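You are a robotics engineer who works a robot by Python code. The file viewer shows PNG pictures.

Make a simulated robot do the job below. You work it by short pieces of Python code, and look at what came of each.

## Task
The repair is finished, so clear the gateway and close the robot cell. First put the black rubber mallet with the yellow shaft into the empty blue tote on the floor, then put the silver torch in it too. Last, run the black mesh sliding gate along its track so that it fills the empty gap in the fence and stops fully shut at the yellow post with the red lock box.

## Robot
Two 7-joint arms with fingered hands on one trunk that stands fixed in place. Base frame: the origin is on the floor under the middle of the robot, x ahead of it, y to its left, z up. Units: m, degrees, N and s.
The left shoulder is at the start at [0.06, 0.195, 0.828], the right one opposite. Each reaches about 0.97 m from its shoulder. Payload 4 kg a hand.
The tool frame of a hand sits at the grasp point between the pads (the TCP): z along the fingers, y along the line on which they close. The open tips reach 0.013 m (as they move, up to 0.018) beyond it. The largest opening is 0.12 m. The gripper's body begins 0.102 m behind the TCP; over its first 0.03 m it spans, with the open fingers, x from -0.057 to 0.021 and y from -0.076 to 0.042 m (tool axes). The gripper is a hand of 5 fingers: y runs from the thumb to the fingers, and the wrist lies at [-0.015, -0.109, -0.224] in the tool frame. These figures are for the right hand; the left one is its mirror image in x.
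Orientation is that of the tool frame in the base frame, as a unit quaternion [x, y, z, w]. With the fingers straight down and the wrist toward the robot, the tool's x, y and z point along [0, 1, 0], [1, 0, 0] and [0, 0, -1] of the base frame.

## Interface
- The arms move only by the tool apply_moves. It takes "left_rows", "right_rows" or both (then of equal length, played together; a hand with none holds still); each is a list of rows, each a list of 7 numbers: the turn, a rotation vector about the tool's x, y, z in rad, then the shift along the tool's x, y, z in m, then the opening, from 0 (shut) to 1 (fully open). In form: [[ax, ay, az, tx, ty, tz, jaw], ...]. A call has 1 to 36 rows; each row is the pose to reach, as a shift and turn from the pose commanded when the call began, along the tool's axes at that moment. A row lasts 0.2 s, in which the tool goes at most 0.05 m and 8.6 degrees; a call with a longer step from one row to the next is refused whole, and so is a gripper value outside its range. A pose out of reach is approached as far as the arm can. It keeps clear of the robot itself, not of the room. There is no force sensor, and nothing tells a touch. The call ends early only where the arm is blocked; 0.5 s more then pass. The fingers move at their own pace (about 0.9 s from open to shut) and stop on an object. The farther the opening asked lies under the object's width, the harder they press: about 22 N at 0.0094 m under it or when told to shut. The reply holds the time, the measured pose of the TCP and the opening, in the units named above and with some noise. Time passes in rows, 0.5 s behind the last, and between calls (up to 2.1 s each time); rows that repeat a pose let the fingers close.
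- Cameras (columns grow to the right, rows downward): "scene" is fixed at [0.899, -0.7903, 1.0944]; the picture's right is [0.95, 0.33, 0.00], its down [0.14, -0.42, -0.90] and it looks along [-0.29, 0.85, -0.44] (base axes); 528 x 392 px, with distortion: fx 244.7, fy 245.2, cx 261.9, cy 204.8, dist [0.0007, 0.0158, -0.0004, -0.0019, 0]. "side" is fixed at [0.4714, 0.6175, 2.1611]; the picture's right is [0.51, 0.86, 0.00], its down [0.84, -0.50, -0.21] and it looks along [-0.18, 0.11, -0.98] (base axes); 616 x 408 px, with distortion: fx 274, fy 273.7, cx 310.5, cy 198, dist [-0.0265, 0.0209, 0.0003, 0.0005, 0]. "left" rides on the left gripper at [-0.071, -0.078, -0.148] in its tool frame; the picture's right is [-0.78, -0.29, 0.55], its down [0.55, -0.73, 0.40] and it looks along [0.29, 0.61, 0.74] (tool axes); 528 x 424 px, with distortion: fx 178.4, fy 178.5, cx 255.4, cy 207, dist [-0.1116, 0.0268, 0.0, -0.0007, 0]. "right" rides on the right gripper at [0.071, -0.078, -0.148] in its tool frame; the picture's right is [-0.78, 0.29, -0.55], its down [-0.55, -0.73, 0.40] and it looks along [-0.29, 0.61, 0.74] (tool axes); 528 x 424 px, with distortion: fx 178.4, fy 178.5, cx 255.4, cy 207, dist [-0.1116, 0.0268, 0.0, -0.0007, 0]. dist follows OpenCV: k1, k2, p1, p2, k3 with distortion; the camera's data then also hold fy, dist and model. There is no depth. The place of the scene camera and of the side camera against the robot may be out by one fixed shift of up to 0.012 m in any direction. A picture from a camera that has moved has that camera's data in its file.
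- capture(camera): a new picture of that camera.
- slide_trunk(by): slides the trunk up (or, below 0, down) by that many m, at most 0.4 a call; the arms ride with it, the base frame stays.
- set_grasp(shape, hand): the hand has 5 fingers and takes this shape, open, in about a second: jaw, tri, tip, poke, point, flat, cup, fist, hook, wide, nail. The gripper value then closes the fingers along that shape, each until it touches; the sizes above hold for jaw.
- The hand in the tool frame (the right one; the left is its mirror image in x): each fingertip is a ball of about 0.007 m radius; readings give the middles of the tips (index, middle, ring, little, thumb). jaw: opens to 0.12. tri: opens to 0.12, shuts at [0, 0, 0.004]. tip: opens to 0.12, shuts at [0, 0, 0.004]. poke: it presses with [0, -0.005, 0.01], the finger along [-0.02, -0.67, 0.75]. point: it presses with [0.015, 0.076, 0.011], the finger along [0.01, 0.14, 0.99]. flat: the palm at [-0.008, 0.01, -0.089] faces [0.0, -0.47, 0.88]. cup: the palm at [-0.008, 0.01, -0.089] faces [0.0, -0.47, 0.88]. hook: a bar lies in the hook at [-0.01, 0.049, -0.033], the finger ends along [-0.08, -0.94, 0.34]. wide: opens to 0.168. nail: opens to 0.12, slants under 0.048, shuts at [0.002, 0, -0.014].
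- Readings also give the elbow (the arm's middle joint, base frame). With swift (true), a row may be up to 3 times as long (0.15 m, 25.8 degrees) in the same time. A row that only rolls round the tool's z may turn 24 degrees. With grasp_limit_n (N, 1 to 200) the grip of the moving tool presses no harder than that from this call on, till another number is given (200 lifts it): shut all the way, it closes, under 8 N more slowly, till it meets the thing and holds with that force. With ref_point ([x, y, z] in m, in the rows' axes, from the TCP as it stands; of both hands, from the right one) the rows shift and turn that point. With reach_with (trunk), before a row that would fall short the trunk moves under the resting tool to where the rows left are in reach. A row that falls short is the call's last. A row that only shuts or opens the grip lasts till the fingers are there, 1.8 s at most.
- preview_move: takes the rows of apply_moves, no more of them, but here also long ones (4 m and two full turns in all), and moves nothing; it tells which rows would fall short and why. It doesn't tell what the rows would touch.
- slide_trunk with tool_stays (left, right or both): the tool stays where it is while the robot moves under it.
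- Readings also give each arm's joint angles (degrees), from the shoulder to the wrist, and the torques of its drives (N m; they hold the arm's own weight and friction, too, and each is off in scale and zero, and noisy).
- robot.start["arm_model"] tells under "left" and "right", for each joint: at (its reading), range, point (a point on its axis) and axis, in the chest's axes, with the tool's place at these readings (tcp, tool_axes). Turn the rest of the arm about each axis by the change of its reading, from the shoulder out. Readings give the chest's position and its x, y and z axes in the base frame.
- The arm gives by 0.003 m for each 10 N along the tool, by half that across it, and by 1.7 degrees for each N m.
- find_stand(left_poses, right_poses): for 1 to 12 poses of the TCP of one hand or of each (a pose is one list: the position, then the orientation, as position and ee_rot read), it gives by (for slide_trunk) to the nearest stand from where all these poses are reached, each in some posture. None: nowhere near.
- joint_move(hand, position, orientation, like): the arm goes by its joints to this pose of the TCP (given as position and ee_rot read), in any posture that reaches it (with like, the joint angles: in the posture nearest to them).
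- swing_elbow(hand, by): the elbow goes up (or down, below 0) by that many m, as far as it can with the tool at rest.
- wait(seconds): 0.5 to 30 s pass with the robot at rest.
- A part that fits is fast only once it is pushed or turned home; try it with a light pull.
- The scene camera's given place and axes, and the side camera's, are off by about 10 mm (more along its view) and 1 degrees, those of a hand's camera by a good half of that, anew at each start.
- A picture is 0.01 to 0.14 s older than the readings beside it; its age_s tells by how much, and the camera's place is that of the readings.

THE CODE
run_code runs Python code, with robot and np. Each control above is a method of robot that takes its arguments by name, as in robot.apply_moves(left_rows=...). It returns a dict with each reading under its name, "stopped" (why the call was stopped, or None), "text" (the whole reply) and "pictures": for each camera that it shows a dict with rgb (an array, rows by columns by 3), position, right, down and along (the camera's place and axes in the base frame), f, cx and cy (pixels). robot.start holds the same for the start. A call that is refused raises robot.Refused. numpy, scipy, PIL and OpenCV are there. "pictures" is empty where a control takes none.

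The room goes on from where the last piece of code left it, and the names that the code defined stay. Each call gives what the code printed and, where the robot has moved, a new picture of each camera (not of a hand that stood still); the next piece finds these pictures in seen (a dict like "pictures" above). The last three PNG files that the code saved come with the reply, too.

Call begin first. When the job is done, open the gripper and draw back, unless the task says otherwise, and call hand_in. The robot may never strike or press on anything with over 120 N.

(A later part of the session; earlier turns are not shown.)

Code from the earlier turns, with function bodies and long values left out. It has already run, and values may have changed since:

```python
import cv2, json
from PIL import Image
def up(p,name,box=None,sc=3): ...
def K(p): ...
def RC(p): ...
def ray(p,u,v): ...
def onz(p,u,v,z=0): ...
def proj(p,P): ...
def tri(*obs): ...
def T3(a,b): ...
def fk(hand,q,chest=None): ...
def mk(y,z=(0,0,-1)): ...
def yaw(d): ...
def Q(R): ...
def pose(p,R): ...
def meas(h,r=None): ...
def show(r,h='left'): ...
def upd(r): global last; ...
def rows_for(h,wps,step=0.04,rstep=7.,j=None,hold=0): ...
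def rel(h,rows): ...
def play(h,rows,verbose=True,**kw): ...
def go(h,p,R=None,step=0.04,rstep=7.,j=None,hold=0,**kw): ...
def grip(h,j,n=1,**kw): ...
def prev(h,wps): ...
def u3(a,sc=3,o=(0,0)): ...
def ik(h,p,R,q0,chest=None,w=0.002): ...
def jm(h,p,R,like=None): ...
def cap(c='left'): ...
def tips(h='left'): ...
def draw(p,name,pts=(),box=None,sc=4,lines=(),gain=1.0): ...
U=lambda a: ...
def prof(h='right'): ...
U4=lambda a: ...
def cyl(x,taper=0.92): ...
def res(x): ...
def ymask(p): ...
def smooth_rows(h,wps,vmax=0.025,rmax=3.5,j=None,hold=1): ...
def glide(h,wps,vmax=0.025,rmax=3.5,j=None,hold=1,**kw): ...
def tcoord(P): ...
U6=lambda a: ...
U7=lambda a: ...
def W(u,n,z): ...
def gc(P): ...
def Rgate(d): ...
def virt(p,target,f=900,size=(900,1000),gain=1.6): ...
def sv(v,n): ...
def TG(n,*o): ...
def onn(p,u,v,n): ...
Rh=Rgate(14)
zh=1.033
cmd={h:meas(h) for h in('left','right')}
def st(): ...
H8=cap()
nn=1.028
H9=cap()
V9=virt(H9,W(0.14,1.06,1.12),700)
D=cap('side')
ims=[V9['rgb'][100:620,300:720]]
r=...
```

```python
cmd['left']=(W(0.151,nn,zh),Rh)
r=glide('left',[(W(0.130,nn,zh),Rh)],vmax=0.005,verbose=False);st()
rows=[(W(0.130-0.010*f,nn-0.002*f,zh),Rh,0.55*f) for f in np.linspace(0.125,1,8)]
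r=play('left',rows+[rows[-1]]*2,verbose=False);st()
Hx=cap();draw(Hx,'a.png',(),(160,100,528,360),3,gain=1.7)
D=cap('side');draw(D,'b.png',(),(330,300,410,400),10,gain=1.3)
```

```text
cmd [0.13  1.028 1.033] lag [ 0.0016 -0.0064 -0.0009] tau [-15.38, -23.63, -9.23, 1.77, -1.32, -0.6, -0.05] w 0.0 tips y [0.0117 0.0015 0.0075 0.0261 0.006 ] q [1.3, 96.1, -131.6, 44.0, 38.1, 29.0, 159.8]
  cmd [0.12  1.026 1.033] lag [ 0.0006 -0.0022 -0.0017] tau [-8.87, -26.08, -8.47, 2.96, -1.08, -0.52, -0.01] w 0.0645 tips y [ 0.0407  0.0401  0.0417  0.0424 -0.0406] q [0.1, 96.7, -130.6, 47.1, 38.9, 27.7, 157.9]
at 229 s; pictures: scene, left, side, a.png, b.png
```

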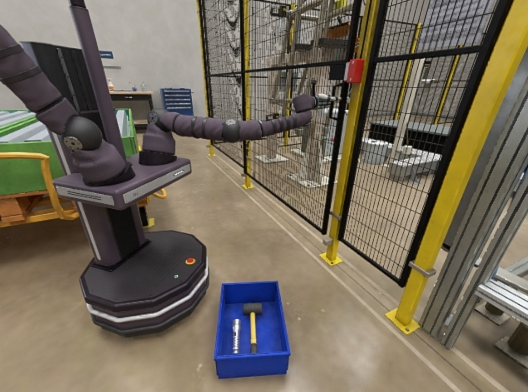

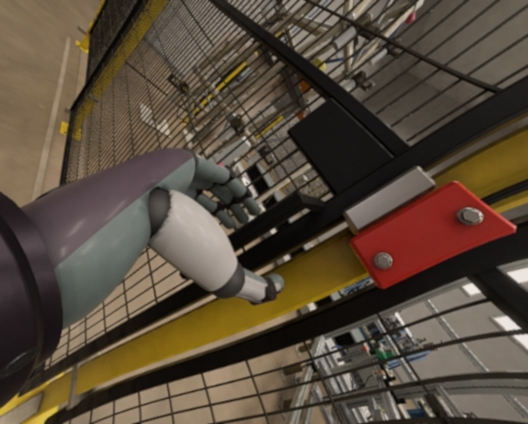

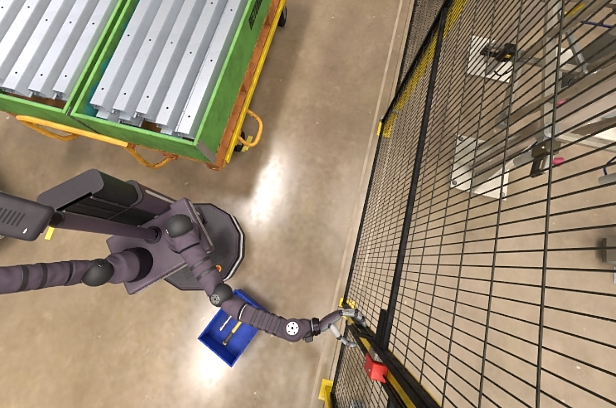

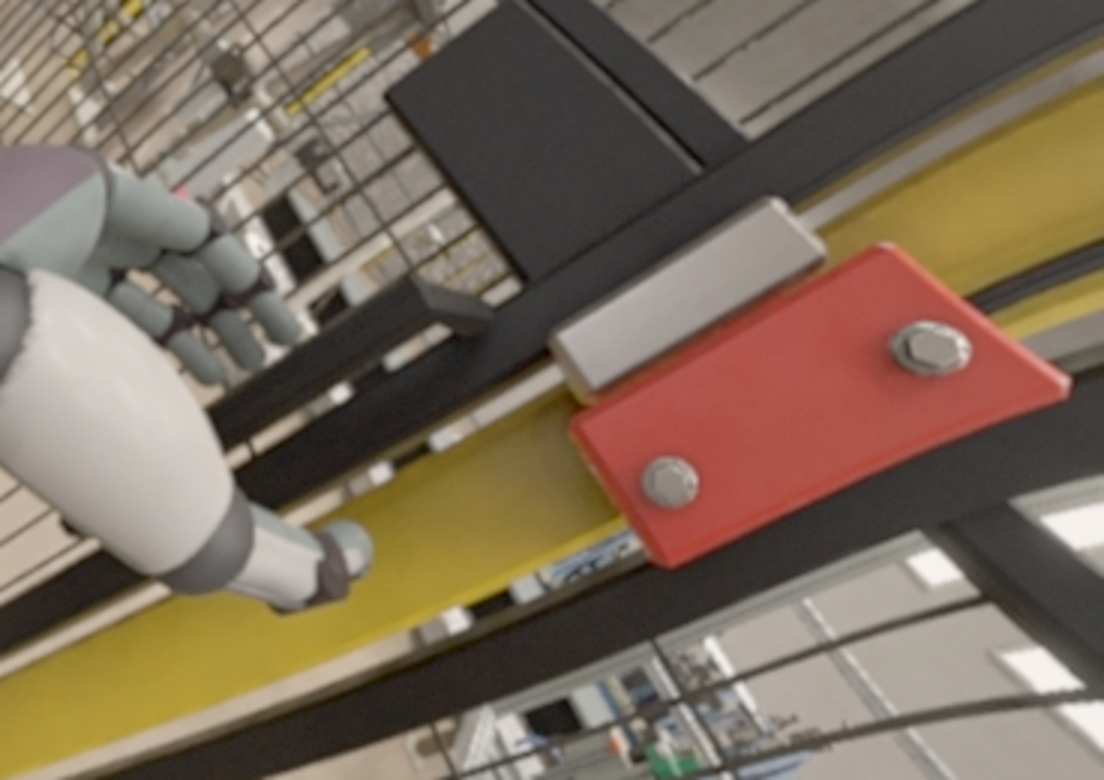

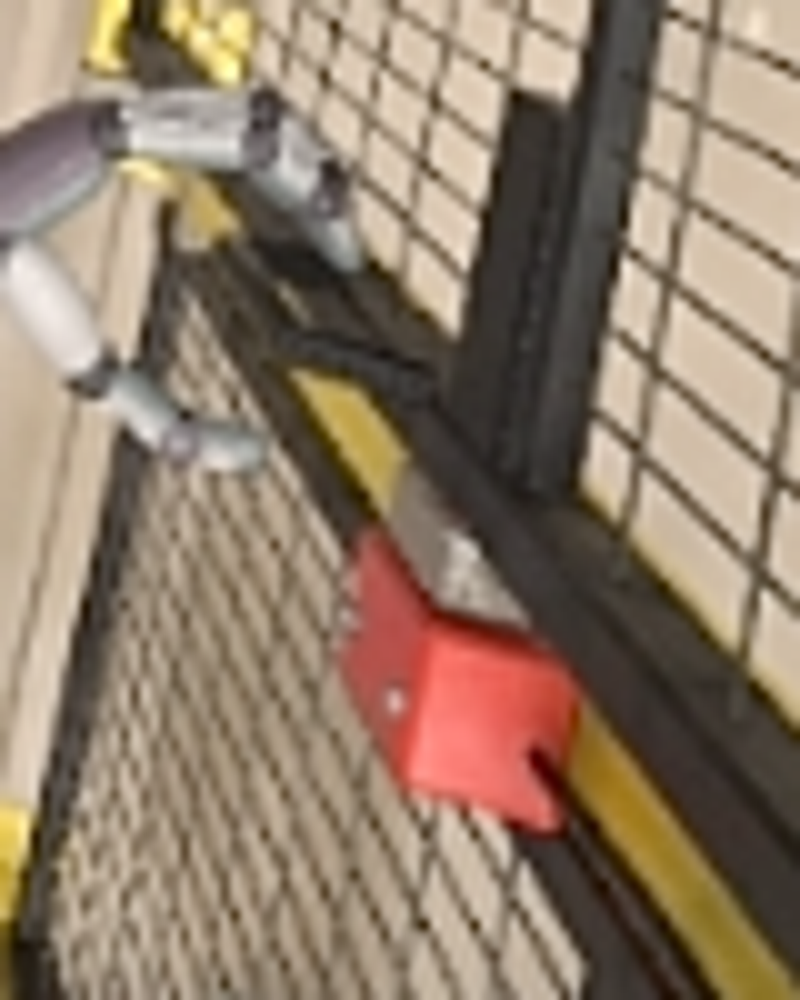

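```python
p=cmd['left'][0]
w=[(p-Rh[:,2]*0.07,Rh),(p-Rh[:,2]*0.15,Rh)]
r=prev('left',w+[(W(0.0,0.76,1.03),Rh)])
r=glide('left',w,vmax=0.02,j=0.6)
Ha=cap();sv(virt(Ha,W(0.14,1.06,1.1),1000),'a.png')
r=glide('left',[(W(0.0,0.76,1.03),Rh)],vmax=0.03,j=1.0)
upd(robot.wait(seconds=5))
D2=cap('side');draw(D2,'b.png',(),(330,300,410,400),10,gain=1.3)
C=cap('scene');draw(C,'c.png',(),(180,0,440,392),3)
# has the gate moved since it was at the stop?
g=lambda p:cv2.cvtColor(p['rgb'][60:280,420:600],cv2.COLOR_RGB2GRAY).astype(np.float32)
print('mesh shift px',cv2.phaseCorrelate(g(D),g(D2)))
```

```text
every row is in reach
left fingertips at the last pose, as now bent (base frame): [[0.522, 0.575, 1.037], [0.522, 0.575, 1.02], [0.518, 0.574, 1.004], [0.504, 0.568, 0.988], [0.563, 0.506, 1.031]]
t 231.8 stopped None left [0.6815 0.5657 1.0351] y [-0.515   0.8572 -0.0039] z [0.8572 0.515  0.0033] w 0.0706
   q [-27.8, 101.4, -115.3, 90.9, 48.2, 10.4, 133.2] tau [-8.21, -19.4, -11.76, 0.2, -0.98, -0.88, -0.04] elb [0.3848, 0.0515, 0.9281] chest 0.9354
t 234.8 stopped None left [0.5385 0.5382 1.0327] y [-0.515   0.8572 -0.0039] z [0.8572 0.515  0.0033] w 0.114
   q [-47.8, 86.1, -102.0, 120.6, 46.6, -12.5, 118.1] tau [-5.9, -13.38, -9.98, -3.19, -0.86, -1.26, -0.07] elb [0.3232, -0.0154, 1.0456] chest 0.9363
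mesh shift px ((0.016159979169188432, 0.5002738756234777), 0.9930326228200653)
at 240 s; pictures: scene, left, side, a.png, b.png, c.png
```

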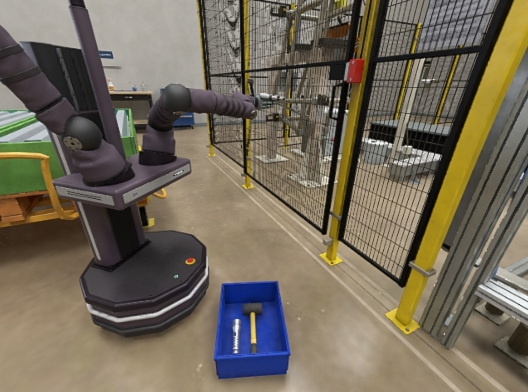

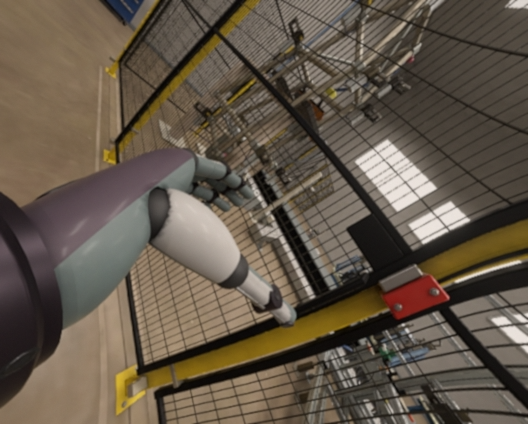

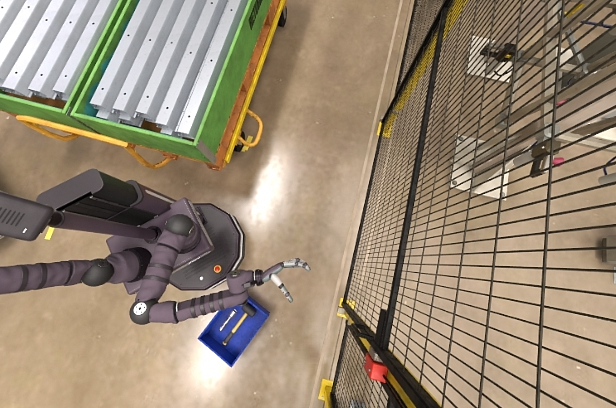

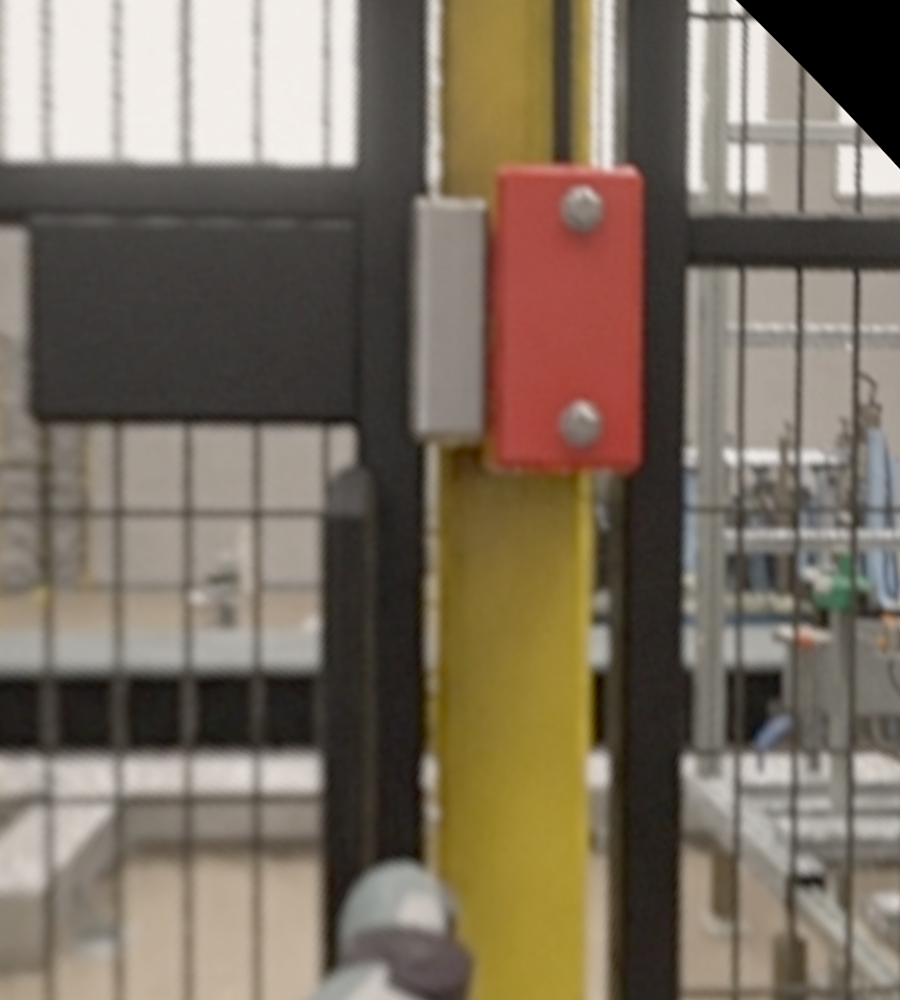

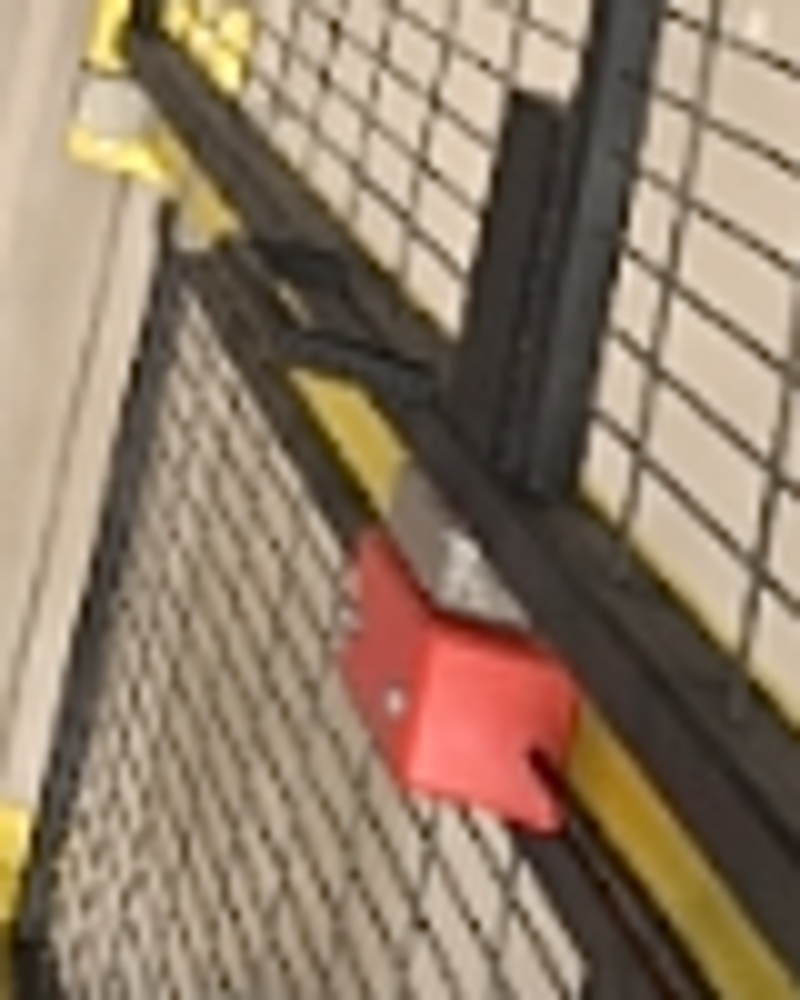

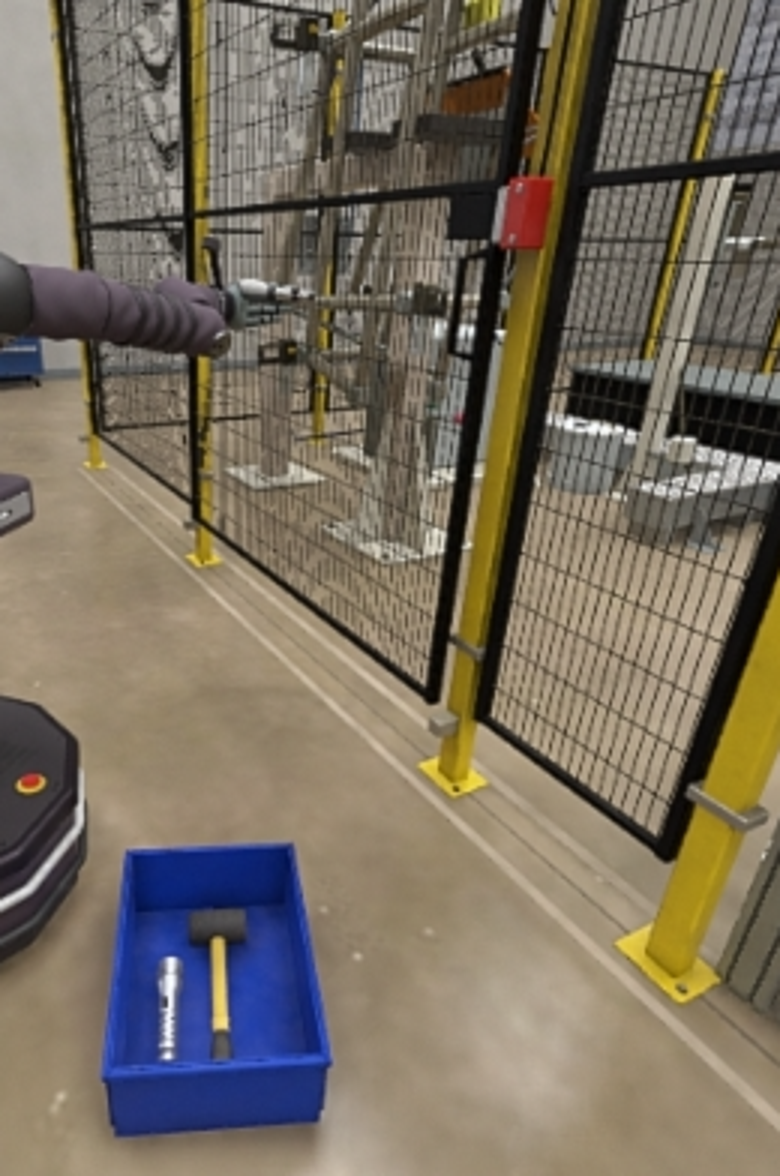

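Request:
hand_in()

```text
Handed in.
```

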